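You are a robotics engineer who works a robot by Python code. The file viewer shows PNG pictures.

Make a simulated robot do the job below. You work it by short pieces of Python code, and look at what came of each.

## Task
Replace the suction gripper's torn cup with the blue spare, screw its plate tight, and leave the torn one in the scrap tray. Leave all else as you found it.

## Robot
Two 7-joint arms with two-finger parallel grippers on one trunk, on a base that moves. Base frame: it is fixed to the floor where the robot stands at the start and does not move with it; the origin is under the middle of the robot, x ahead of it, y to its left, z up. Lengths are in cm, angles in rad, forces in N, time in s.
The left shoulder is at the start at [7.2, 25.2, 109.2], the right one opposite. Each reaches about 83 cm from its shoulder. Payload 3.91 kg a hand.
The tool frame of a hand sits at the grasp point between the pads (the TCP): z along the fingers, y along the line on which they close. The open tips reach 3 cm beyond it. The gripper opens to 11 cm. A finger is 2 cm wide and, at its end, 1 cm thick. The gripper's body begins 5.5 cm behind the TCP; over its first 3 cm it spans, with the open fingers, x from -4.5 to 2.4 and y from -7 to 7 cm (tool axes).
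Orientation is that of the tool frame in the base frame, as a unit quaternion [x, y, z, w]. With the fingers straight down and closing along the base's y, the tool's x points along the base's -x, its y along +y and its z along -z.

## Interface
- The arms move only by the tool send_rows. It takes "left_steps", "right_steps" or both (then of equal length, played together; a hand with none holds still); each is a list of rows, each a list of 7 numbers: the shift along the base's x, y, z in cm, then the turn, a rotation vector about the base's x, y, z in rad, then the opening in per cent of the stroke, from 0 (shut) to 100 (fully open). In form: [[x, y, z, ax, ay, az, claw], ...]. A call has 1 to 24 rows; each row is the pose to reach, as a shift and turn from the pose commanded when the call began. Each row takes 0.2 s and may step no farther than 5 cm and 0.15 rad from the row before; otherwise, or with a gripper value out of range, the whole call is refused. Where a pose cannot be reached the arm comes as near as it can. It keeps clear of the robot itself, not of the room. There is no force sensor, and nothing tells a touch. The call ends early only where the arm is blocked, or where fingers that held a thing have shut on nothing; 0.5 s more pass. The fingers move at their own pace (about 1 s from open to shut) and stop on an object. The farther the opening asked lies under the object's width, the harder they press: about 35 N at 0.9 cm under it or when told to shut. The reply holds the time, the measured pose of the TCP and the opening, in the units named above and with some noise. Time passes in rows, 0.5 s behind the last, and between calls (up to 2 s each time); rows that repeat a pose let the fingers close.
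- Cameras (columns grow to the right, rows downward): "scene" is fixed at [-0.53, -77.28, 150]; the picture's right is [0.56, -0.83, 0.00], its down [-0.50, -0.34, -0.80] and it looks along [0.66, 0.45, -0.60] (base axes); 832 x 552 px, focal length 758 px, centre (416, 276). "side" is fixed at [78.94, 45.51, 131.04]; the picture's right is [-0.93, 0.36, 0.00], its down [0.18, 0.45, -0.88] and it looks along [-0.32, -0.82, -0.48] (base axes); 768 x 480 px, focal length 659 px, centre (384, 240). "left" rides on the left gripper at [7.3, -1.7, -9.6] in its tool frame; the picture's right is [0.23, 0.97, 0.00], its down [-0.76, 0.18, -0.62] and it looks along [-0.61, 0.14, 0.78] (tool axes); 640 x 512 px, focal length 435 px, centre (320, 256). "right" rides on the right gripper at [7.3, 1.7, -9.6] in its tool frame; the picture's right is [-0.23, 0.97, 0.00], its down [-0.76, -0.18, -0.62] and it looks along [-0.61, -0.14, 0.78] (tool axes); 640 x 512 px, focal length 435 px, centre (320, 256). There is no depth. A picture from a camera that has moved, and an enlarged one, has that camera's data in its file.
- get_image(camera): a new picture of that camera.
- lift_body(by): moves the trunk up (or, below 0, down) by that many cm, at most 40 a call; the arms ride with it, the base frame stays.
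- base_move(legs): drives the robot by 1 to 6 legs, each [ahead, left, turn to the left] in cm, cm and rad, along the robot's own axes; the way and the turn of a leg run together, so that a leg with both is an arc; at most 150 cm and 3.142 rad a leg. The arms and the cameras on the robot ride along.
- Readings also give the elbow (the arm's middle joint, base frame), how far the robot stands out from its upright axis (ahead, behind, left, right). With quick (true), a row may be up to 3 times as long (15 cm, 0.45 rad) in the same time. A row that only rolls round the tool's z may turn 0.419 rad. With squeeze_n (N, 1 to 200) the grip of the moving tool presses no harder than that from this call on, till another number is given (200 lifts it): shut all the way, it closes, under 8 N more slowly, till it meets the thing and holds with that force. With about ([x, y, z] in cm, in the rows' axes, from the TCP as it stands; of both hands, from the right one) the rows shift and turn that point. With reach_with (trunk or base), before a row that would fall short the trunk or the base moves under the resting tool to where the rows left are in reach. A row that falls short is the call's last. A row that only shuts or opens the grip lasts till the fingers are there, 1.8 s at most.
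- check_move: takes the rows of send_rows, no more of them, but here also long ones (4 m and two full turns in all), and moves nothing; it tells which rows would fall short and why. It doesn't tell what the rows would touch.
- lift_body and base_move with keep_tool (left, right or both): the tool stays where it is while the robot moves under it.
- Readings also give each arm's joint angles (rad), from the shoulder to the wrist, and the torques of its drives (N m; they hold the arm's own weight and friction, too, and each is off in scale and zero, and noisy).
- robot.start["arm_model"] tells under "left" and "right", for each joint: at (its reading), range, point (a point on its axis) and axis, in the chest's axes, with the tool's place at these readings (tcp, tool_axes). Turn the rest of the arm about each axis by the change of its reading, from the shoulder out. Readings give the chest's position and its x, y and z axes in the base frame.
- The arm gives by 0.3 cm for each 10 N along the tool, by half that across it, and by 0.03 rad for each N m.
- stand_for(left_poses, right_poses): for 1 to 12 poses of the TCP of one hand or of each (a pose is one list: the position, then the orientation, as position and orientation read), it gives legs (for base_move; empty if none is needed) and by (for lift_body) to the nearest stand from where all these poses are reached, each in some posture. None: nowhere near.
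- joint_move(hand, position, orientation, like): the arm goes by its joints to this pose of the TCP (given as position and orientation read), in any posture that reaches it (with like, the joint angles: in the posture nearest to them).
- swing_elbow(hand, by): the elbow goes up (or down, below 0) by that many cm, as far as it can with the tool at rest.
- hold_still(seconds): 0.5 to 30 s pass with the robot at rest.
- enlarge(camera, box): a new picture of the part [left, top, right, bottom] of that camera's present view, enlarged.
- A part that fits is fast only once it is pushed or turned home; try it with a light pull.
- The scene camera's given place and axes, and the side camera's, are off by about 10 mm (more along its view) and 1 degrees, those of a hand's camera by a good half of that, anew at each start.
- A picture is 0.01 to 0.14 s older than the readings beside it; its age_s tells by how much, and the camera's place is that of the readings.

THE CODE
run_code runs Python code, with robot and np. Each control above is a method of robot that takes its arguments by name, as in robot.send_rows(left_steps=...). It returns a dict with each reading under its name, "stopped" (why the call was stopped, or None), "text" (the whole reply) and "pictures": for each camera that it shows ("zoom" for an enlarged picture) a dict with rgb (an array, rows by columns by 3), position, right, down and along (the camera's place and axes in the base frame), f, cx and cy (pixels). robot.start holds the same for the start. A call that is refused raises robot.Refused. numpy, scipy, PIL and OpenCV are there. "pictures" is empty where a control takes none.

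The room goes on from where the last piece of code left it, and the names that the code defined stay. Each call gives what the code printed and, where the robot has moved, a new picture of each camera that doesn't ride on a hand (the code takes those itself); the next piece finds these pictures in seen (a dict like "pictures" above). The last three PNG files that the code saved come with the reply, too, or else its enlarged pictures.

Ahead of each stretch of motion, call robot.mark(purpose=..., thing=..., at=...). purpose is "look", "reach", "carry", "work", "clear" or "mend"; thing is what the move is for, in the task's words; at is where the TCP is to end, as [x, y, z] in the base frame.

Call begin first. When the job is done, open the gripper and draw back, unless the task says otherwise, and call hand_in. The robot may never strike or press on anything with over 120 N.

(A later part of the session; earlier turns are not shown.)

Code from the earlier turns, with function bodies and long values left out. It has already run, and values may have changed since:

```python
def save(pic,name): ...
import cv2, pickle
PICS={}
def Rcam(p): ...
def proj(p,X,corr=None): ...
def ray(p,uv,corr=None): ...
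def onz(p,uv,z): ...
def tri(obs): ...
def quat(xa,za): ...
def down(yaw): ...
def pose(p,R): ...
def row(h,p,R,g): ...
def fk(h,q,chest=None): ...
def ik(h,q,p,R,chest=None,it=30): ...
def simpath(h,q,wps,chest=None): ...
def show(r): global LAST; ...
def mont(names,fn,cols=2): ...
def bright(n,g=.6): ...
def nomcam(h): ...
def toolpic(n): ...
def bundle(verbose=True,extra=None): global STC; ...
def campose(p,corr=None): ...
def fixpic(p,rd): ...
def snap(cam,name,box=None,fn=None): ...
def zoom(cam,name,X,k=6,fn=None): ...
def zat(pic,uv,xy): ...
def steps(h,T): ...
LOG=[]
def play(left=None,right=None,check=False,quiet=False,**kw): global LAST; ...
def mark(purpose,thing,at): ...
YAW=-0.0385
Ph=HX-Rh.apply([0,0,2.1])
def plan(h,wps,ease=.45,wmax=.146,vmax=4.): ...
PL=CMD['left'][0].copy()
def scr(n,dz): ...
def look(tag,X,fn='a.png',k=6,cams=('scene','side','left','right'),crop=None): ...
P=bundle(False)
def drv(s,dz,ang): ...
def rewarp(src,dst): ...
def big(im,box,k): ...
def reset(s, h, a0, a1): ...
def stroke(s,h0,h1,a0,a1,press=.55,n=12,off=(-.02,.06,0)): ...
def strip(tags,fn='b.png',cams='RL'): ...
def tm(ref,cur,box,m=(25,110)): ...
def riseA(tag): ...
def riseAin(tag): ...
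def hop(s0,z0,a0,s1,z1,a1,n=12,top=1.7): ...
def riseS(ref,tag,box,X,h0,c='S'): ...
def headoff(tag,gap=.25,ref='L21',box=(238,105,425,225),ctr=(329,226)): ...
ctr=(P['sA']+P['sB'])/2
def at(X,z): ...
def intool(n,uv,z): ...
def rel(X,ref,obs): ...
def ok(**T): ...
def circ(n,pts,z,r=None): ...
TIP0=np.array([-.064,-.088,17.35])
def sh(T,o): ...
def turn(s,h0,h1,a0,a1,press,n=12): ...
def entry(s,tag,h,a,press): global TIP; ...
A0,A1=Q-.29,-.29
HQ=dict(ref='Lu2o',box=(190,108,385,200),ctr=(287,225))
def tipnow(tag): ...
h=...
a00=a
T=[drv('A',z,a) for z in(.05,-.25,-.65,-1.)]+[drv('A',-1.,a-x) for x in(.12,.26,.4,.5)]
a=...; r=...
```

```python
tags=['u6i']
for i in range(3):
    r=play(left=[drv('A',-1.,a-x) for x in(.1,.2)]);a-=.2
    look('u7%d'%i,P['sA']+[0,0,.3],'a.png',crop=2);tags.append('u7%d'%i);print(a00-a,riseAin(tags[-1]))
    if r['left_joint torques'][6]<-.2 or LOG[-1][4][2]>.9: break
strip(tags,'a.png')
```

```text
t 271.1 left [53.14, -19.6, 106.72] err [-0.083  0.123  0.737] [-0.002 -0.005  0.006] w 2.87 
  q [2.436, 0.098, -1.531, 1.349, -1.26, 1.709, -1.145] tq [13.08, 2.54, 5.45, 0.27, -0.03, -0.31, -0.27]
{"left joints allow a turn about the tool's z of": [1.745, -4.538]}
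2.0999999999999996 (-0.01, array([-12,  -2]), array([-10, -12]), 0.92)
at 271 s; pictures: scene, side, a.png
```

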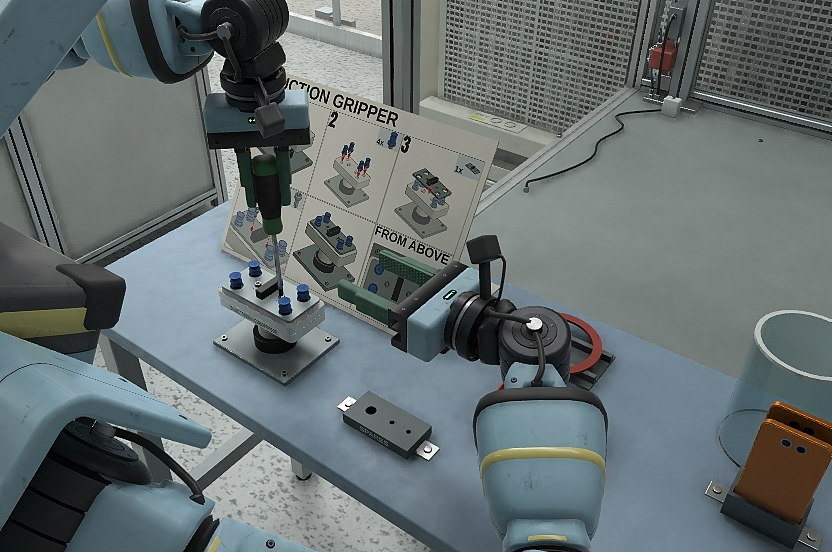

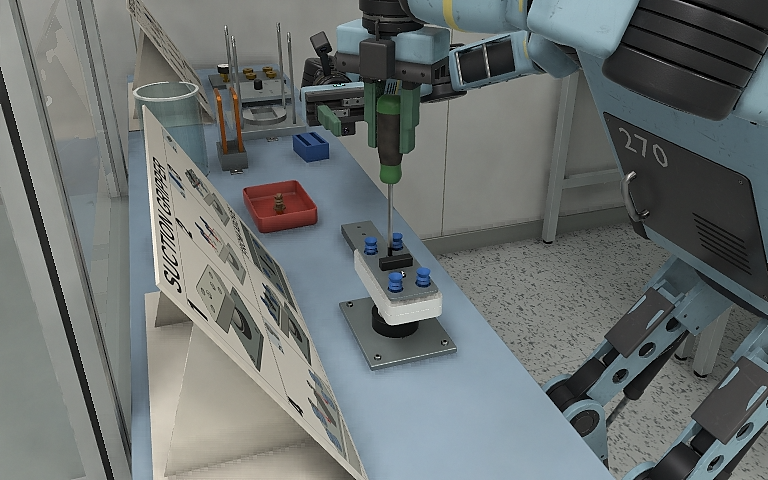

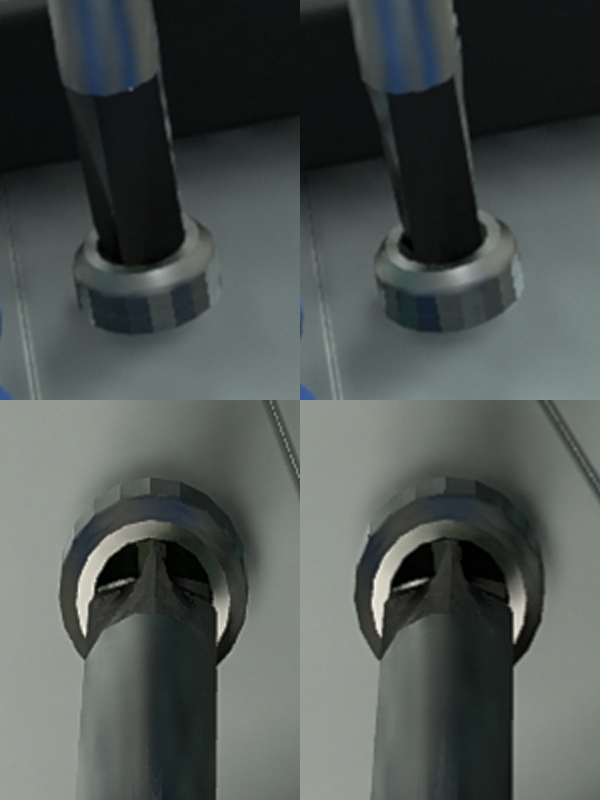

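```python
r=play(left=[drv('A',-1.2,a-x) for x in(.04,.1)]);a-=.1
look('u71',P['sA']+[0,0,.3],'a.png',crop=2);tags.append('u71');print(a00-a,riseAin(tags[-1]))
strip(tags,'a.png')
```

```text
t 272.0 left [53.15, -19.59, 106.72] err [-0.075  0.139  0.937] [-0.003 -0.003  0.004] w 2.87 
  q [2.428, 0.098, -1.522, 1.347, -1.269, 1.716, -1.243] tq [10.68, 2.38, 3.53, 0.85, 0.01, -0.08, -0.32]
{"left joints allow a turn about the tool's z of": [1.745, -4.538]}
2.1999999999999997 (-0.015, array([-8,  0]), array([ -4, -11]), 0.89)
at 272 s; pictures: scene, side, a.png
```

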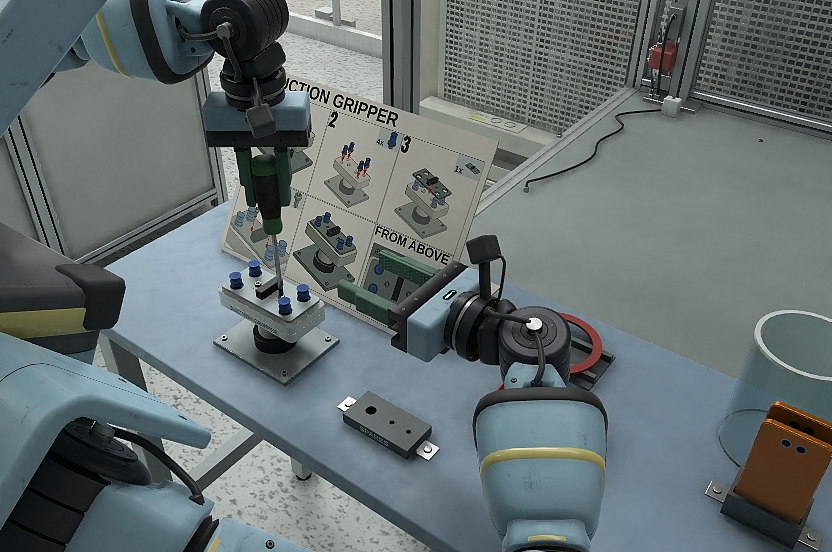

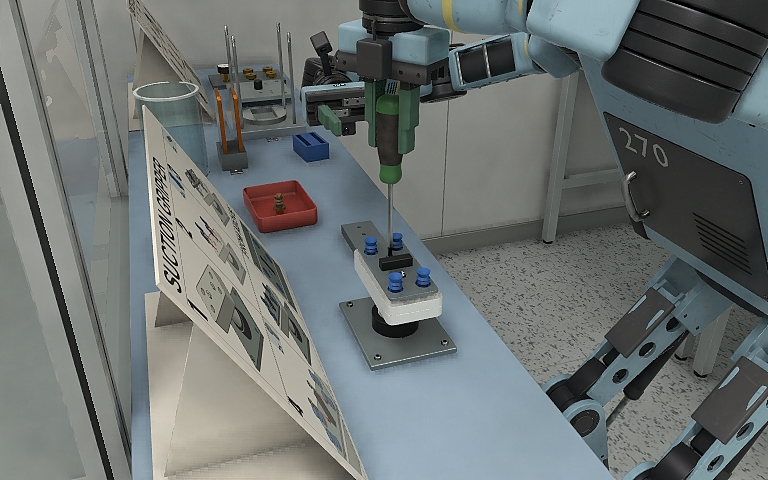

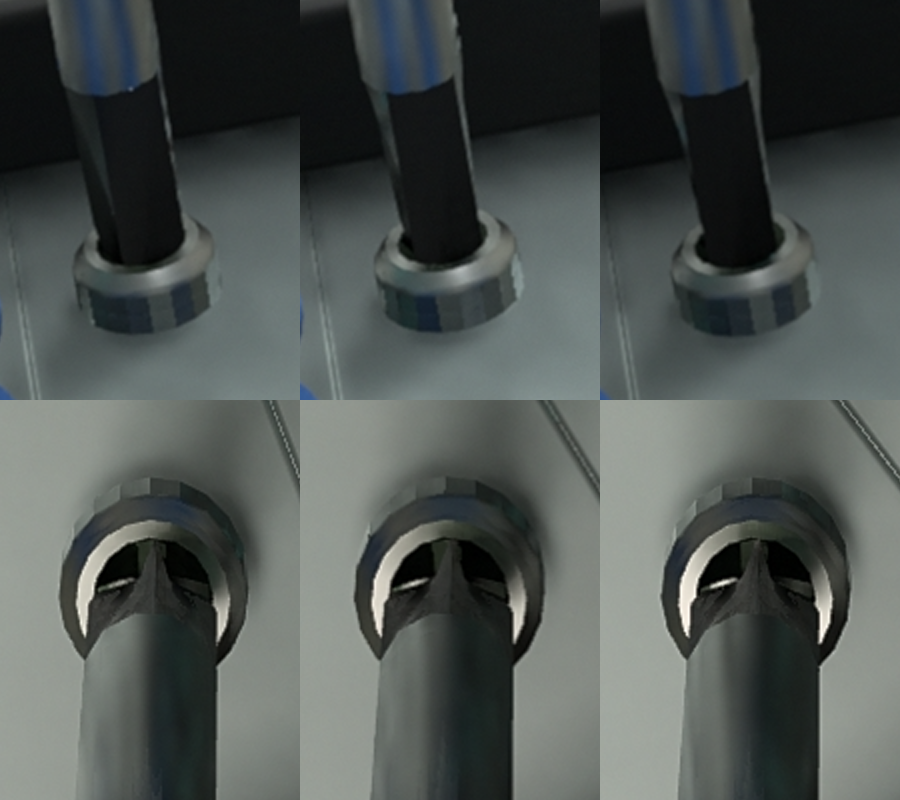

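```python
tags=['u71'];prev=-.32
for i in range(2,6):
    r=play(left=[drv('A',-1.2,a-.1)]);a-=.1
    look('u7%d'%i,P['sA']+[0,0,.3],'a.png',crop=2);tags.append('u7%d'%i);tq=r['left_joint torques'][6];print(round(a00-a,2),tq)
    if tq<-.6 or tq>prev+.02 or LOG[-1][4][2]>1.12: break
    prev=tq
strip(tags,'a.png')
```

```text
t 272.5 left [53.22, -19.75, 106.64] err [-0.007 -0.015  0.857] [ 0.001 -0.004  0.011] w 2.87 
  q [2.423, 0.093, -1.513, 1.344, -1.278, 1.724, -1.335] tq [11.29, 1.77, 3.34, 0.79, 0.18, -0.24, -0.37]
{"left joints allow a turn about the tool's z of": [1.571, -4.712]}
2.3 -0.37
t 273.1 left [52.99, -19.66, 106.81] err [-0.239  0.081  1.027] [-0.005 -0.007  0.012] w 2.87 
  q [2.416, 0.099, -1.503, 1.353, -1.286, 1.726, -1.429] tq [10.51, 2.8, 3.64, 1.04, -0.14, -0.26, -0.42]
{"left joints allow a turn about the tool's z of": [1.571, -4.712]}
2.4 -0.42
t 273.6 left [53.09, -19.7, 106.68] err [-0.14   0.048  0.897] [ 0.001 -0.004  0.017] w 2.87 
  q [2.41, 0.093, -1.494, 1.344, -1.292, 1.737, -1.527] tq [10.98, 1.94, 3.27, 1.31, 0.12, -0.18, -0.46]
{"left joints allow a turn about the tool's z of": [1.396, -4.887]}
2.5 -0.46
t 274.3 left [53.08, -19.69, 106.68] err [-0.15   0.064  0.897] [-0.003 -0.006  0.016] w 2.87 
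  q [2.403, 0.094, -1.485, 1.347, -1.3, 1.742, -1.625] tq [11.21, 2.0, 3.24, 1.52, 0.11, -0.15, -0.45]
{"left joints allow a turn about the tool's z of": [1.396, -5.061]}
2.6 -0.45
at 274 s; pictures: scene, side, a.png
```

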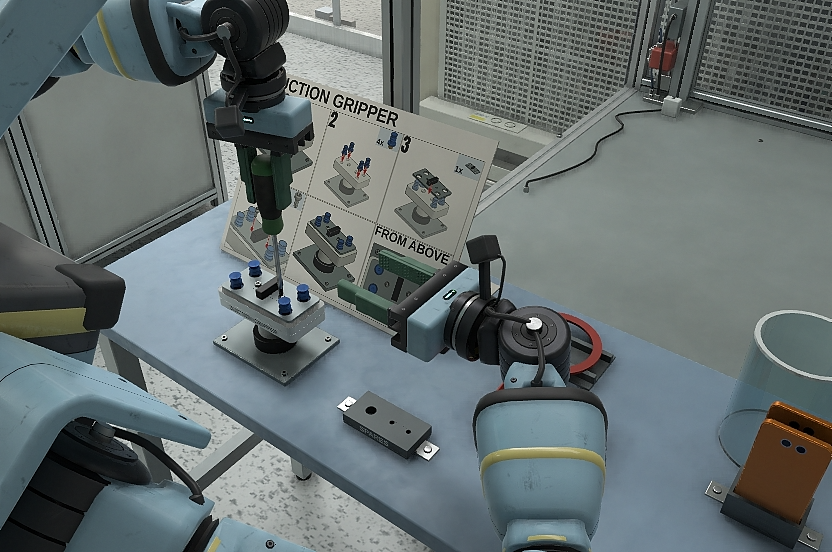

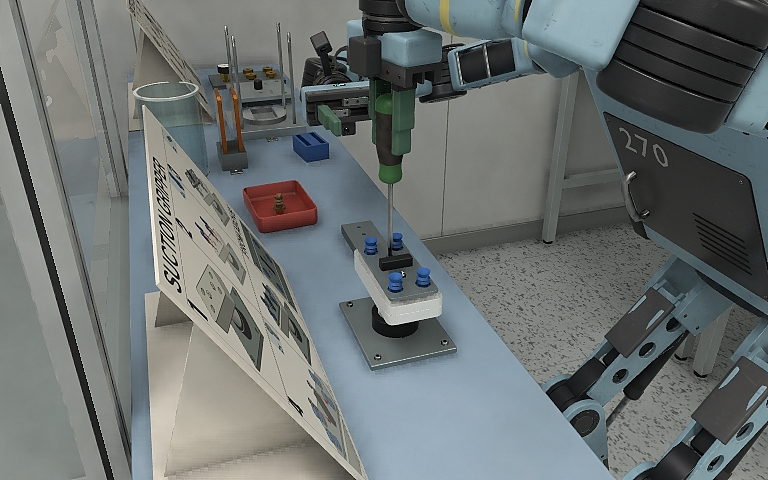

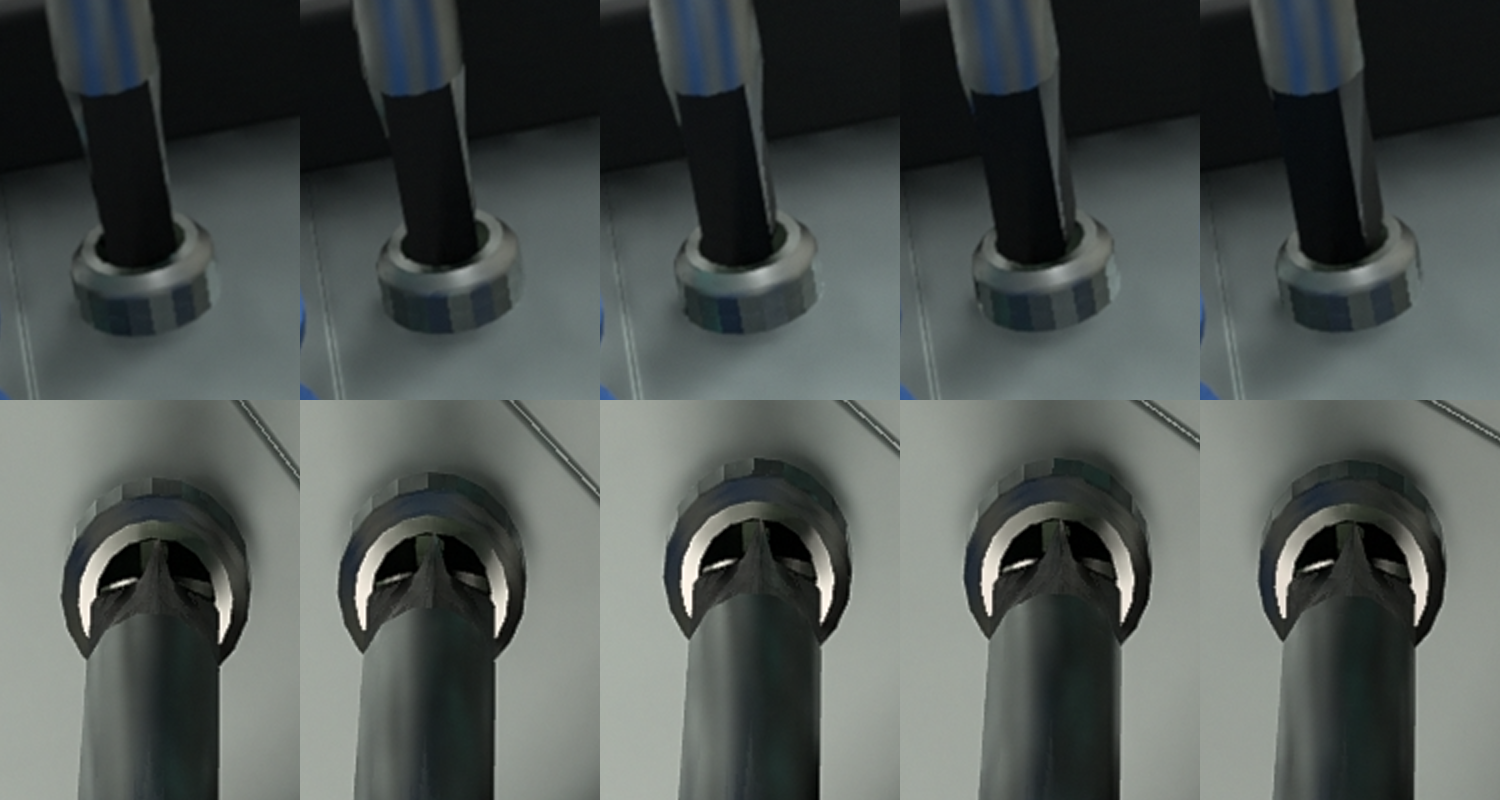

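```python
tags=['u75'];prev=-.46
for i in range(6,9):
    r=play(left=[drv('A',-1.25,a-.1)]);a-=.1
    look('u7%d'%i,P['sA']+[0,0,.3],'a.png',crop=2);tags.append('u7%d'%i);tq=r['left_joint torques'][6];print(round(a00-a,2),tq)
    if tq<-.72 or tq>prev+.03 or LOG[-1][4][2]>1.17: break
    prev=tq
strip(tags,'a.png');save(PICS['_left'],'b.png')
```

```text
t 274.8 left [53.09, -19.67, 106.68] err [-0.14   0.09   0.947] [-0.004 -0.002  0.015] w 2.87 
  q [2.396, 0.094, -1.477, 1.346, -1.307, 1.749, -1.724] tq [10.81, 2.68, 3.99, 1.14, -0.2, -0.36, -0.57]
{"left joints allow a turn about the tool's z of": [1.222, -5.061]}
2.7 -0.57
t 275.3 left [53.05, -19.68, 106.68] err [-0.178  0.087  0.947] [-0.002 -0.006  0.021] w 2.87 
  q [2.391, 0.094, -1.468, 1.349, -1.316, 1.752, -1.815] tq [9.83, 1.64, 3.26, 1.64, -0.08, -0.45, -0.64]
{"left joints allow a turn about the tool's z of": [1.047, -5.236]}
2.8 -0.64
t 275.8 left [53.11, -19.69, 106.68] err [-0.117  0.083  0.947] [-0.004 -0.004  0.021] w 2.87 
  q [2.384, 0.091, -1.459, 1.344, -1.321, 1.761, -1.916] tq [10.57, 2.57, 3.81, 1.33, -0.18, -0.44, -0.68]
{"left joints allow a turn about the tool's z of": [1.047, -5.236]}
2.9 -0.68
at 276 s; pictures: scene, side, a.png, b.png
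```

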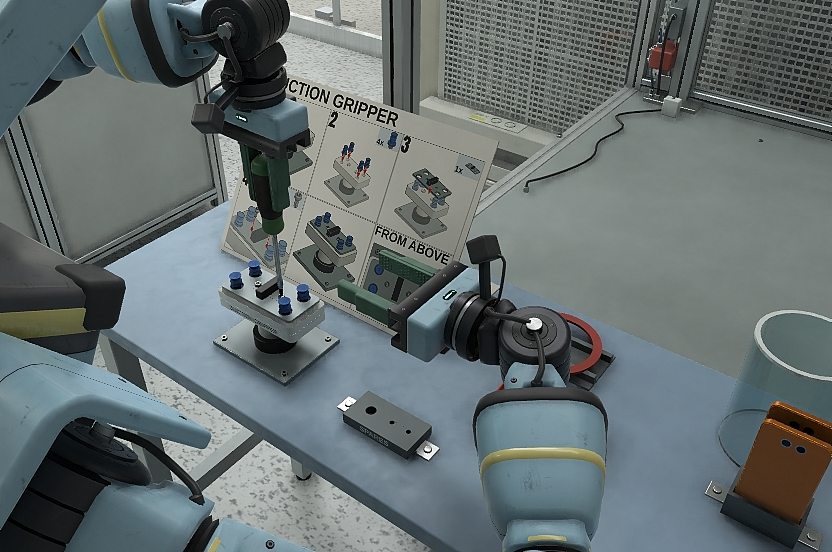

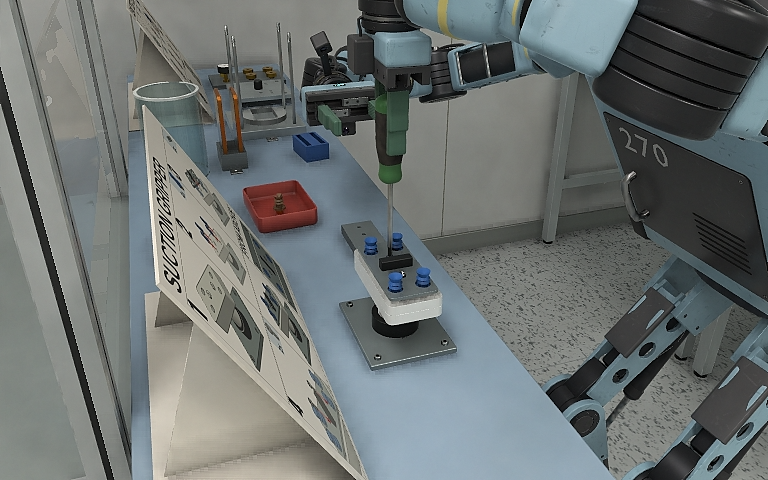

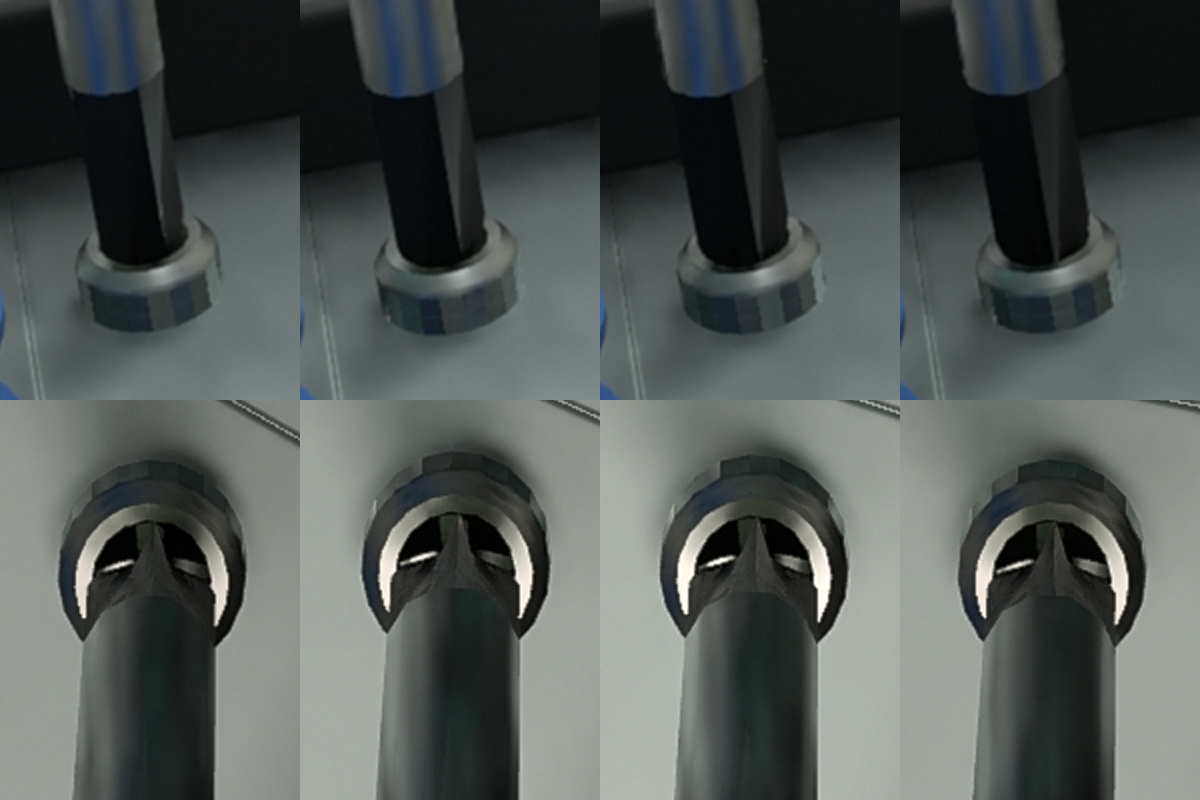

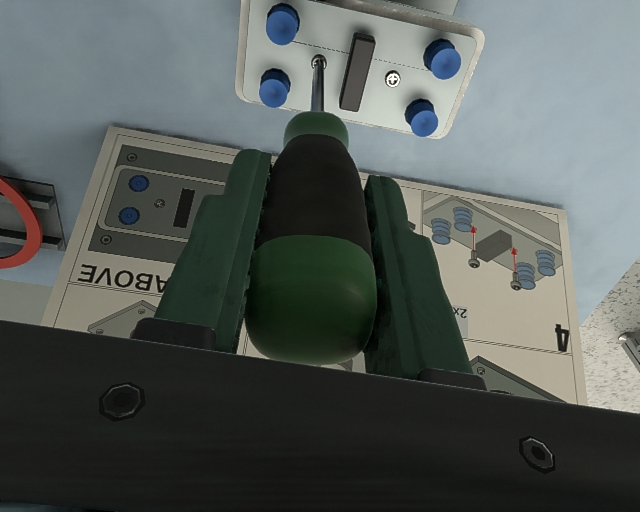

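```python
mark('carry','screwdriver to the second screw',drv('B',.3,np.pi)[0])
play(left=[drv('A',z,a+.025) for z in(-.7,-.1,.6)]+hop('A',.6,a+.025,'B',.32,np.pi,n=11,top=1.9),quick=True)
look('t6o',P['sB']+[0,0,.3],'a.png',crop=2);look('uF',P['sA']+[0,0,.3],'b.png',crop=2)
print(riseS('6','uF',(262,240,338,276),P['sA'],0),riseS('21','t6o',(258,262,332,296),P['sB'],0))
```

```text
t 279.0 left [53.25, -15.37, 107.32] err [-0.026 -0.029  0.031] [-0.002 -0.002  0.001] w 2.87 
  q [2.641, 0.201, -1.799, 1.449, -1.033, 1.538, 1.134] tq [17.43, 4.54, 8.71, -2.69, -0.02, 0.0, -0.11]
{"left joints allow a turn about the tool's z of": [4.189, -2.094]}
(0.0, array([0, 0]), 0.74) (0.016, array([-1, -1]), 0.88)
at 279 s; pictures: scene, side, a.png, b.png
```

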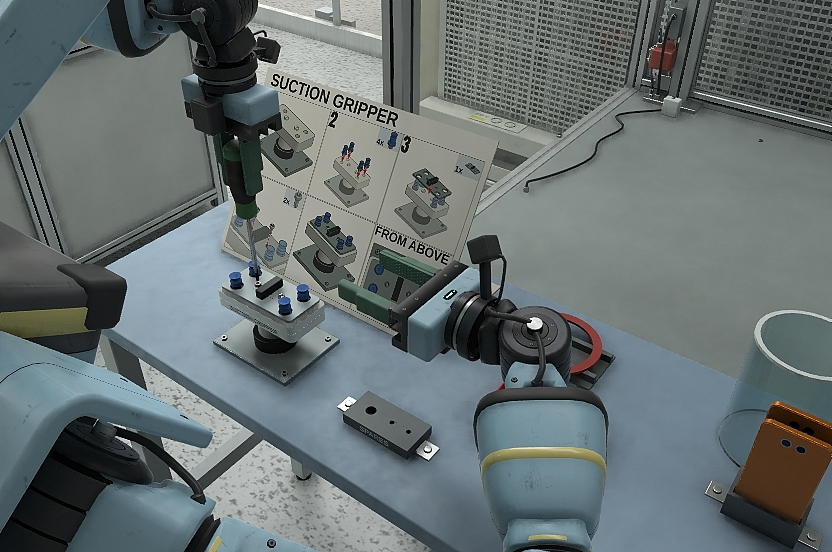

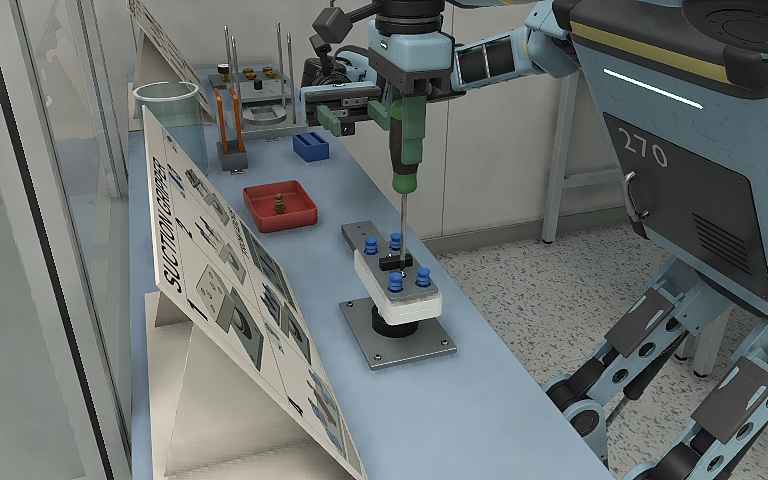

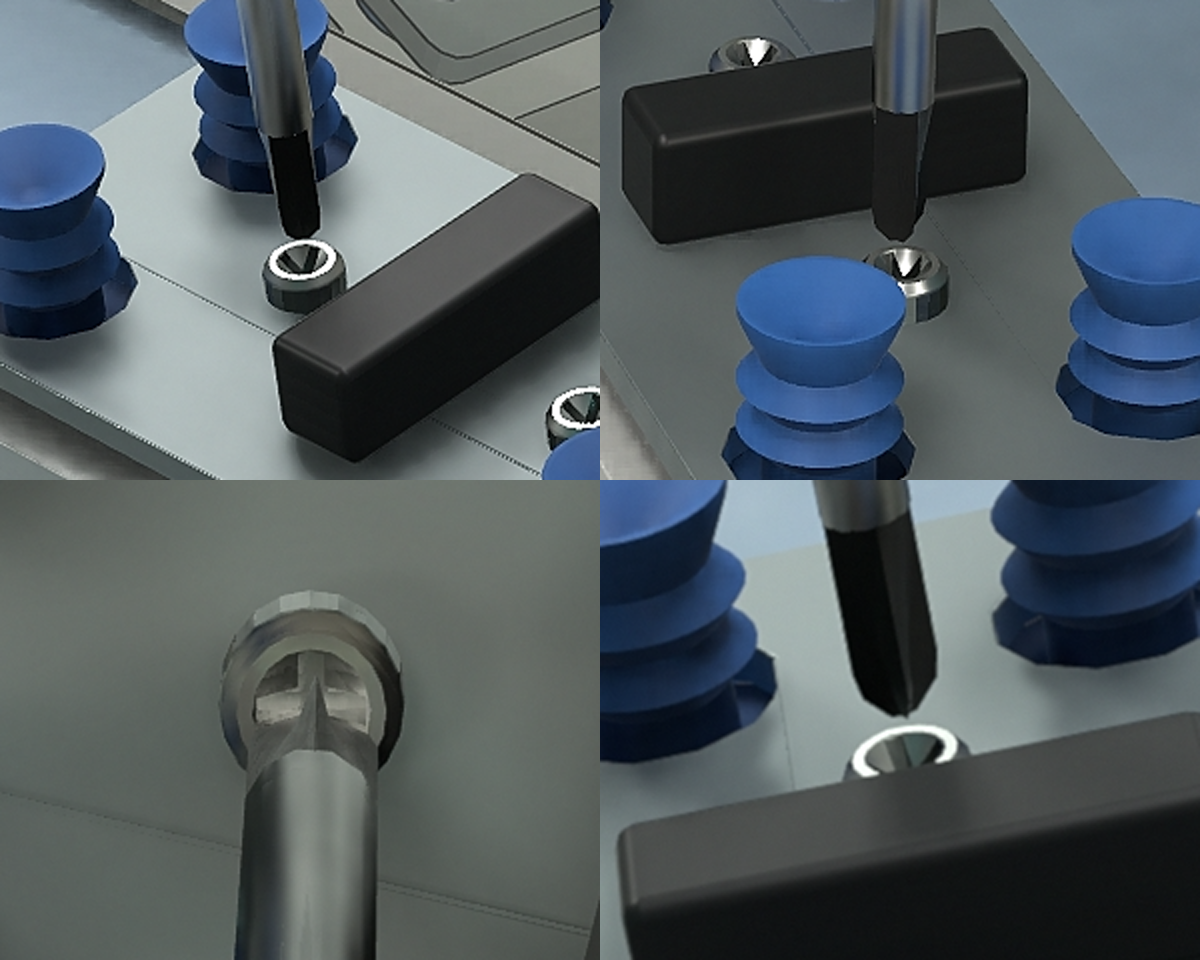

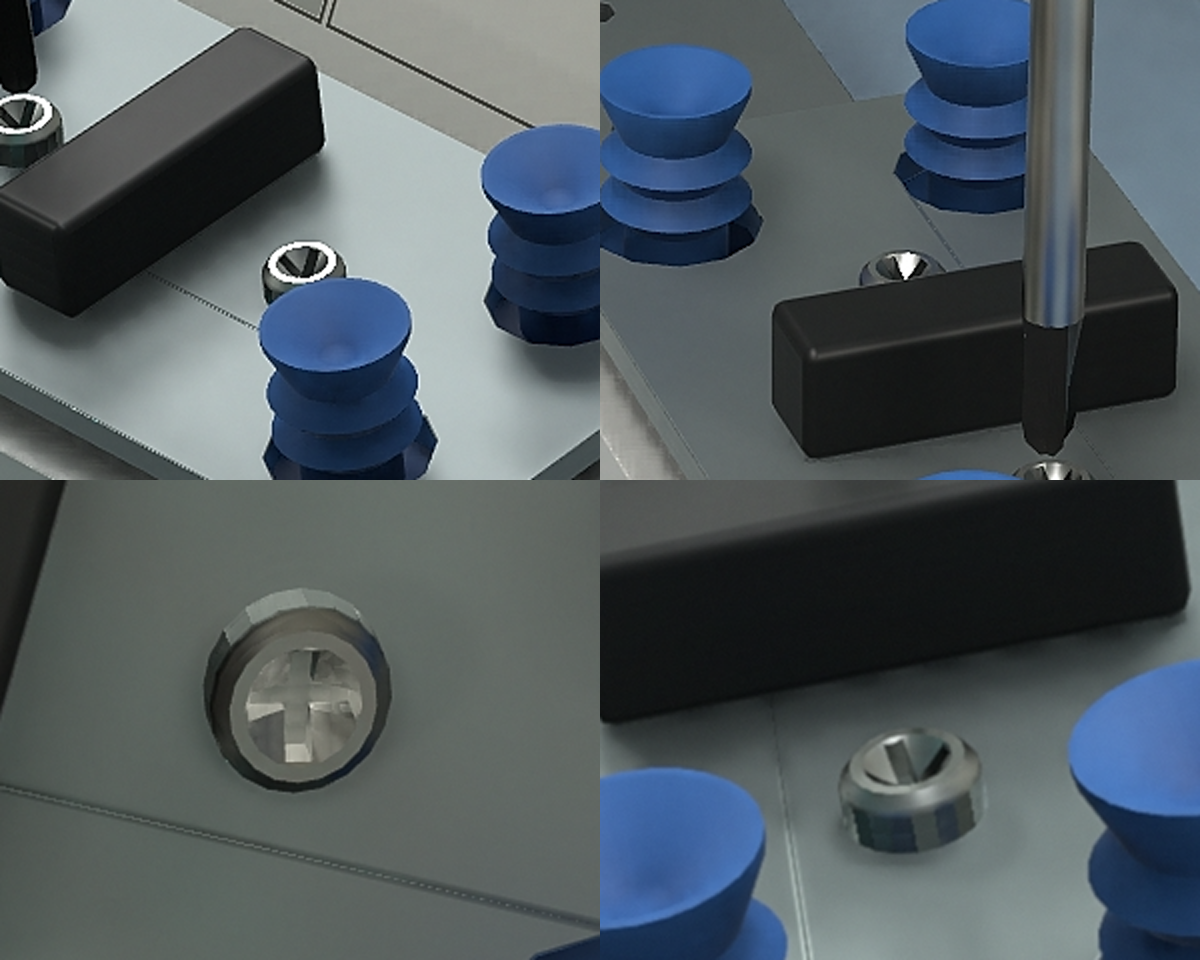

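```python
a=np.pi;a00=a
mark('work','second screw',drv('B',-1.2,a-2.9)[0])
T=sh([drv('B',z,a) for z in(.1,-.2,-.6)],np.array([-.04,0,0]))+[drv('B',-1.05,a)]+[drv('B',z,a-x) for z,x in zip(np.linspace(-1.05,-1.2,10),np.linspace(0,2.2,11)[1:])]
a-=2.2;r=play(left=T)
look('t6i',P['sB']+[0,0,.3],'a.png',crop=2)
```

```text
t 282.3 left [53.3, -15.28, 106.7] err [-0.088  0.038  0.931] [-0.    -0.004  0.005] w 2.87 
  q [2.463, 0.222, -1.569, 1.456, -1.229, 1.688, -0.981] tq [10.62, 1.48, 4.01, 0.58, -0.3, -0.51, -0.32]
{"left joints allow a turn about the tool's z of": [1.92, -4.363]}
at 282 s; pictures: scene, side, a.png
```

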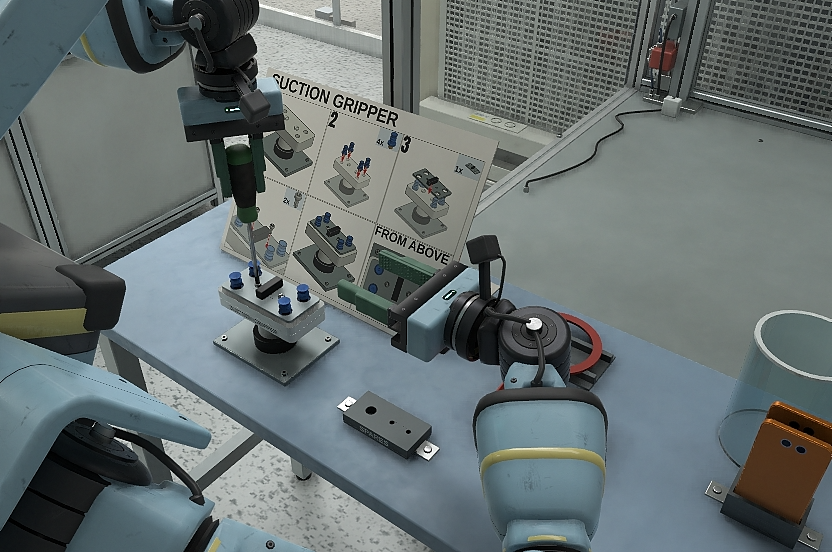

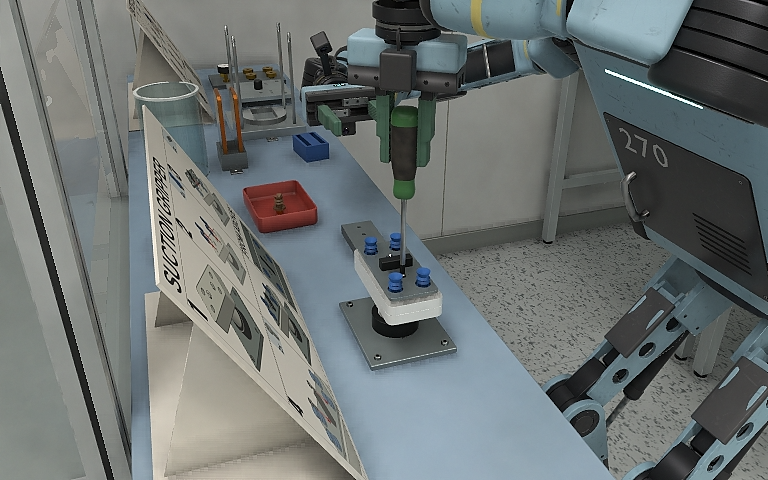

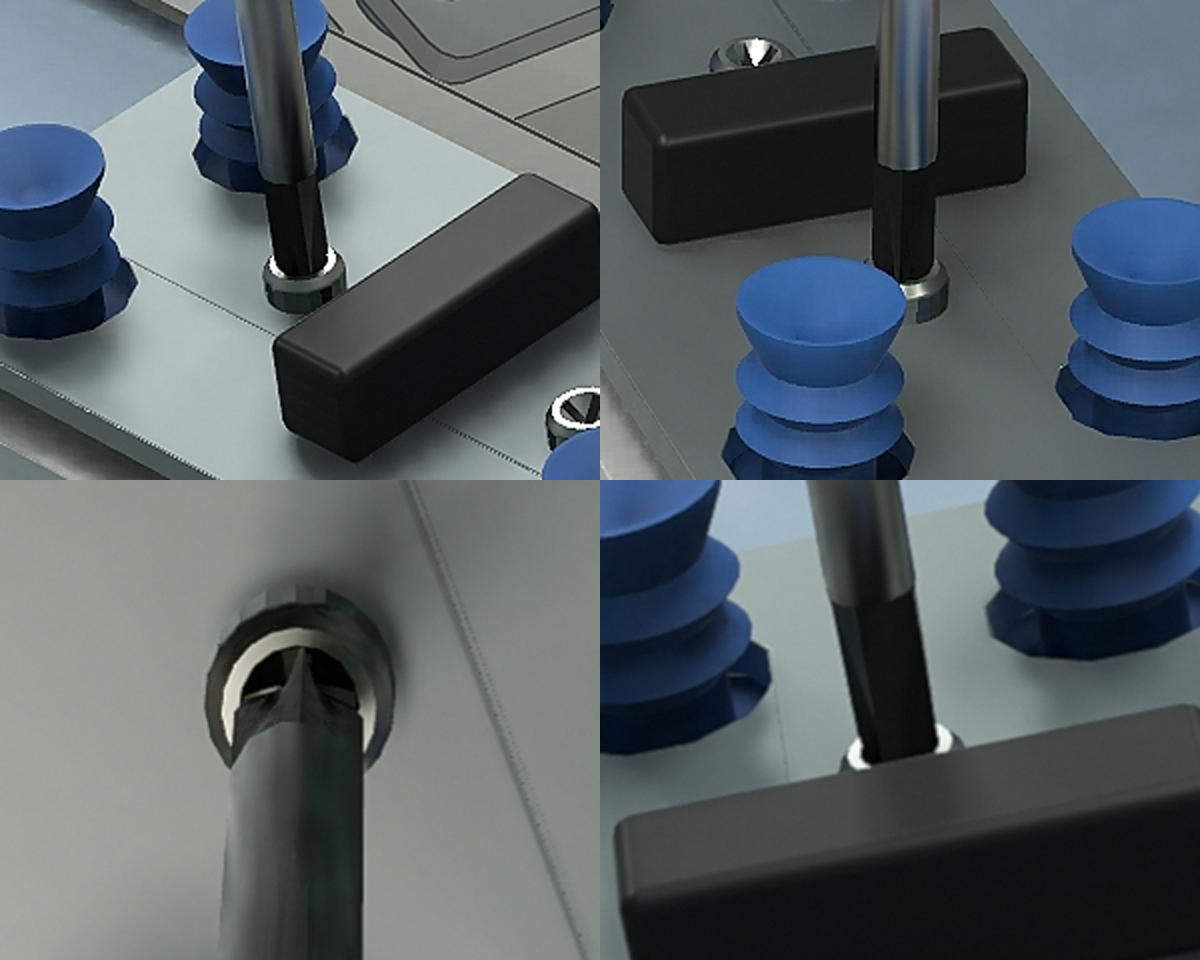

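```python
r=play(left=[drv('B',-1.25,a-x) for x in np.linspace(0,.72,7)[1:]]);a-=.72
look('t7i',P['sB']+[0,0,.3],'a.png',crop=2);print(a)
```

```text
t 283.8 left [53.3, -15.32, 106.7] err [-0.102  0.04   0.981] [-0.001 -0.006  0.025] w 2.87 
  q [2.409, 0.22, -1.492, 1.457, -1.29, 1.742, -1.665] tq [10.4, 1.06, 4.05, 1.46, -0.07, -0.41, -0.68]
{"left joints allow a turn about the tool's z of": [1.222, -5.061]}
0.22159265358979297
at 284 s; pictures: scene, side, a.png
```

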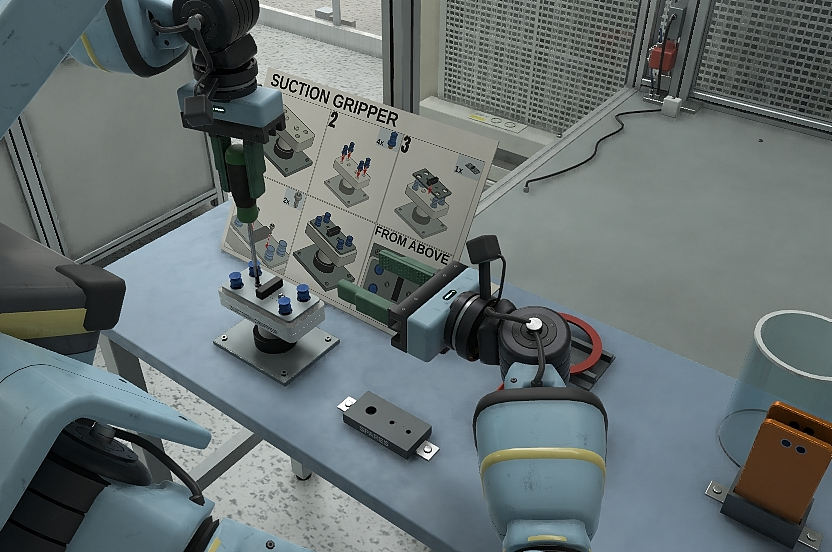

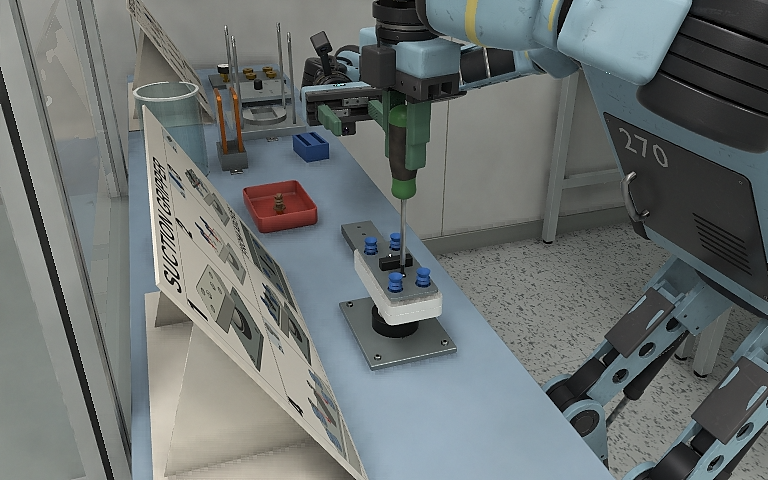

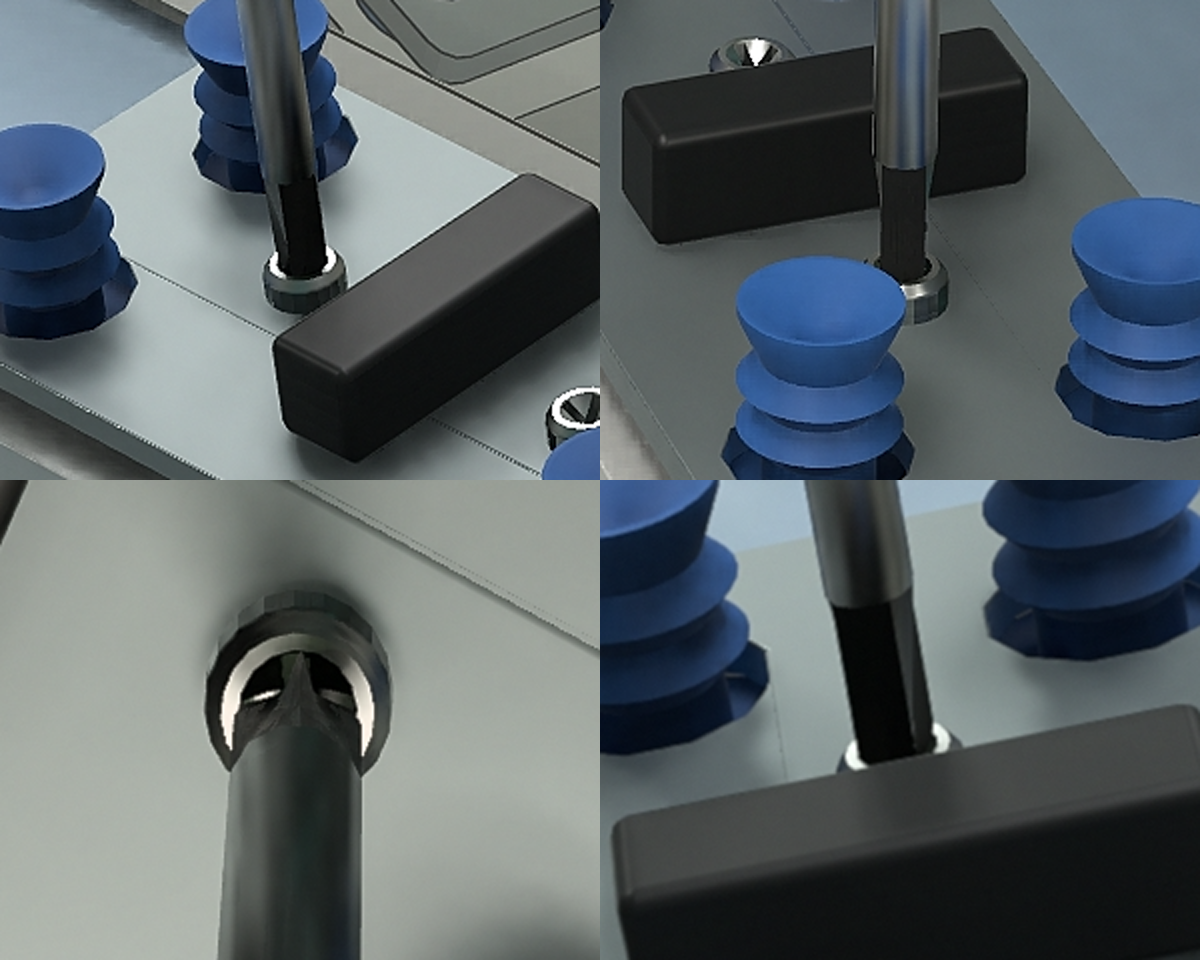

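```python
def sub(ref,cur,box):
    g=lambda im:cv2.GaussianBlur(cv2.cvtColor(im,cv2.COLOR_RGB2GRAY).astype(np.float32),(0,0),1.2)
    A_,B_=g(PICS[ref]['rgb']),g(rewarp(cur,ref));l,t,r_,b=box
    c=cv2.matchTemplate(B_[t-30:b+8,l-5:r_+5],A_[t:b,l:r_],cv2.TM_CCOEFF_NORMED);_,s,_,(x,y)=cv2.minMaxLoc(c)
    dy=.5*(c[y-1,x]-c[y+1,x])/(c[y-1,x]-2*c[y,x]+c[y+1,x]);return round(float(y+dy-30),2),round(s,2)
for n in('b1o','b2o','b3o','b4o','b5o','68','t2o','t3o','t4o','t5o','t6o','t5i','t6i','t7i','b1i'):
    print(n,sub('S21','S'+n,(260,274,330,300)),sub('D21','D'+n,(312,272,354,305)))
for n in('10','12','14','a4o','a5o','68A','u2o','u3o','u4o','u5o','u6o','uF'):
    print(n,sub('S6','S'+n,(256,252,284,280)),sub('S6','S'+n,(322,250,348,276)))
```

```text
b1o (-4.58, 0.83) (-5.36, 0.96)
b2o (-8.54, 0.85) (-10.8, 0.97)
b3o (-12.57, 0.93) (-15.89, 0.97)
b4o (-16.99, 0.87) (-21.16, 0.95)
b5o (-21.36, 0.92) (-26.67, 0.97)
68 (-22.83, 0.82) (-28.85, 0.96)
t2o (-18.59, 0.94) (-23.95, 0.95)
t3o (-14.07, 0.9) (-18.38, 0.95)
t4o (-9.64, 0.89) (-13.01, 0.95)
t5o (-5.81, 0.95) (-8.02, 0.95)
t6o (-1.58, 0.93) (-2.49, 0.96)
t5i (-0.02, 0.76) (-1.63, 0.96)
t6i (4.34, 0.68) (0.11, 0.97)
t7i (3.87, 0.68) (0.45, 0.96)
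b1i (-1.45, 0.72) (-5.91, 0.95)
10 (-4.28, 0.97) (-4.23, 0.96)
12 (-8.7, 0.98) (-8.6, 0.97)
14 (-12.91, 0.96) (-12.86, 0.98)
a4o (-17.24, 0.96) (-17.19, 0.99)
a5o (-21.36, 0.95) (-21.75, 0.96)
68A (-22.93, 0.91) (-23.22, 0.95)
u2o (-18.86, 0.93) (-18.99, 0.95)
u3o (-14.48, 0.94) (-14.57, 0.96)
u4o (-10.1, 0.96) (-10.11, 0.96)
u5o (-5.8, 0.96) (-5.69, 0.97)
u6o (-1.46, 0.98) (-1.7, 0.98)
uF (0.19, 0.96) (0.37, 0.99)
at 284 s; pictures: none, as the robot has not moved
```

```python
Tl=plan('left',[(1,drv('B',-.7,a+.025)[0],down(YAW+a+.025),None),(2,drv('B',.6,a+.025)[0],None,None),(2,drv('B',2.6,a)[0],None,None),(7,PL,down(YAW),None)])
Tr=plan('right',[(len(Tl),Ph+[-.15,-4.5,0],None,5.2),(5,Ph,None,4.5)])
ok(left=Tl,right=Tr);mark('carry','screwdriver',PL);play(left=Tl,right=Tr)
snap('left','L80');snap('right','R80');mont(['L80','R80','L5','R5'],'a.png');look('81',ctr,'b.png',k=6,cams=('scene','side'))
```

```text
t 287.5 left [49.89, -26.79, 109.77] err [-0.04  0.16 -0.03] [-0.002 -0.002 -0.001] w 2.87 
  q [2.466, -0.112, -1.44, 1.187, -1.262, 1.78, -1.829] tq [17.43, 6.19, 8.59, -0.52, 0.1, -0.09, -0.09]
t 287.5 right [49.86, -29.13, 104.58] err [-0.059 -0.032  0.08 ] [0.001 0.003 0.003] w 4.47 
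  q [1.326, 0.942, -0.74, 2.002, -0.675, 0.763, -1.11] tq [12.56, 4.46, 7.85, 1.79, 0.57, -0.52, 0.0]
{"left joints allow a turn about the tool's z of": [1.222, -5.061], "right joints allow a turn about the tool's z of": [5.411, -2.269]}
at 288 s; pictures: scene, side, a.png, b.png
```

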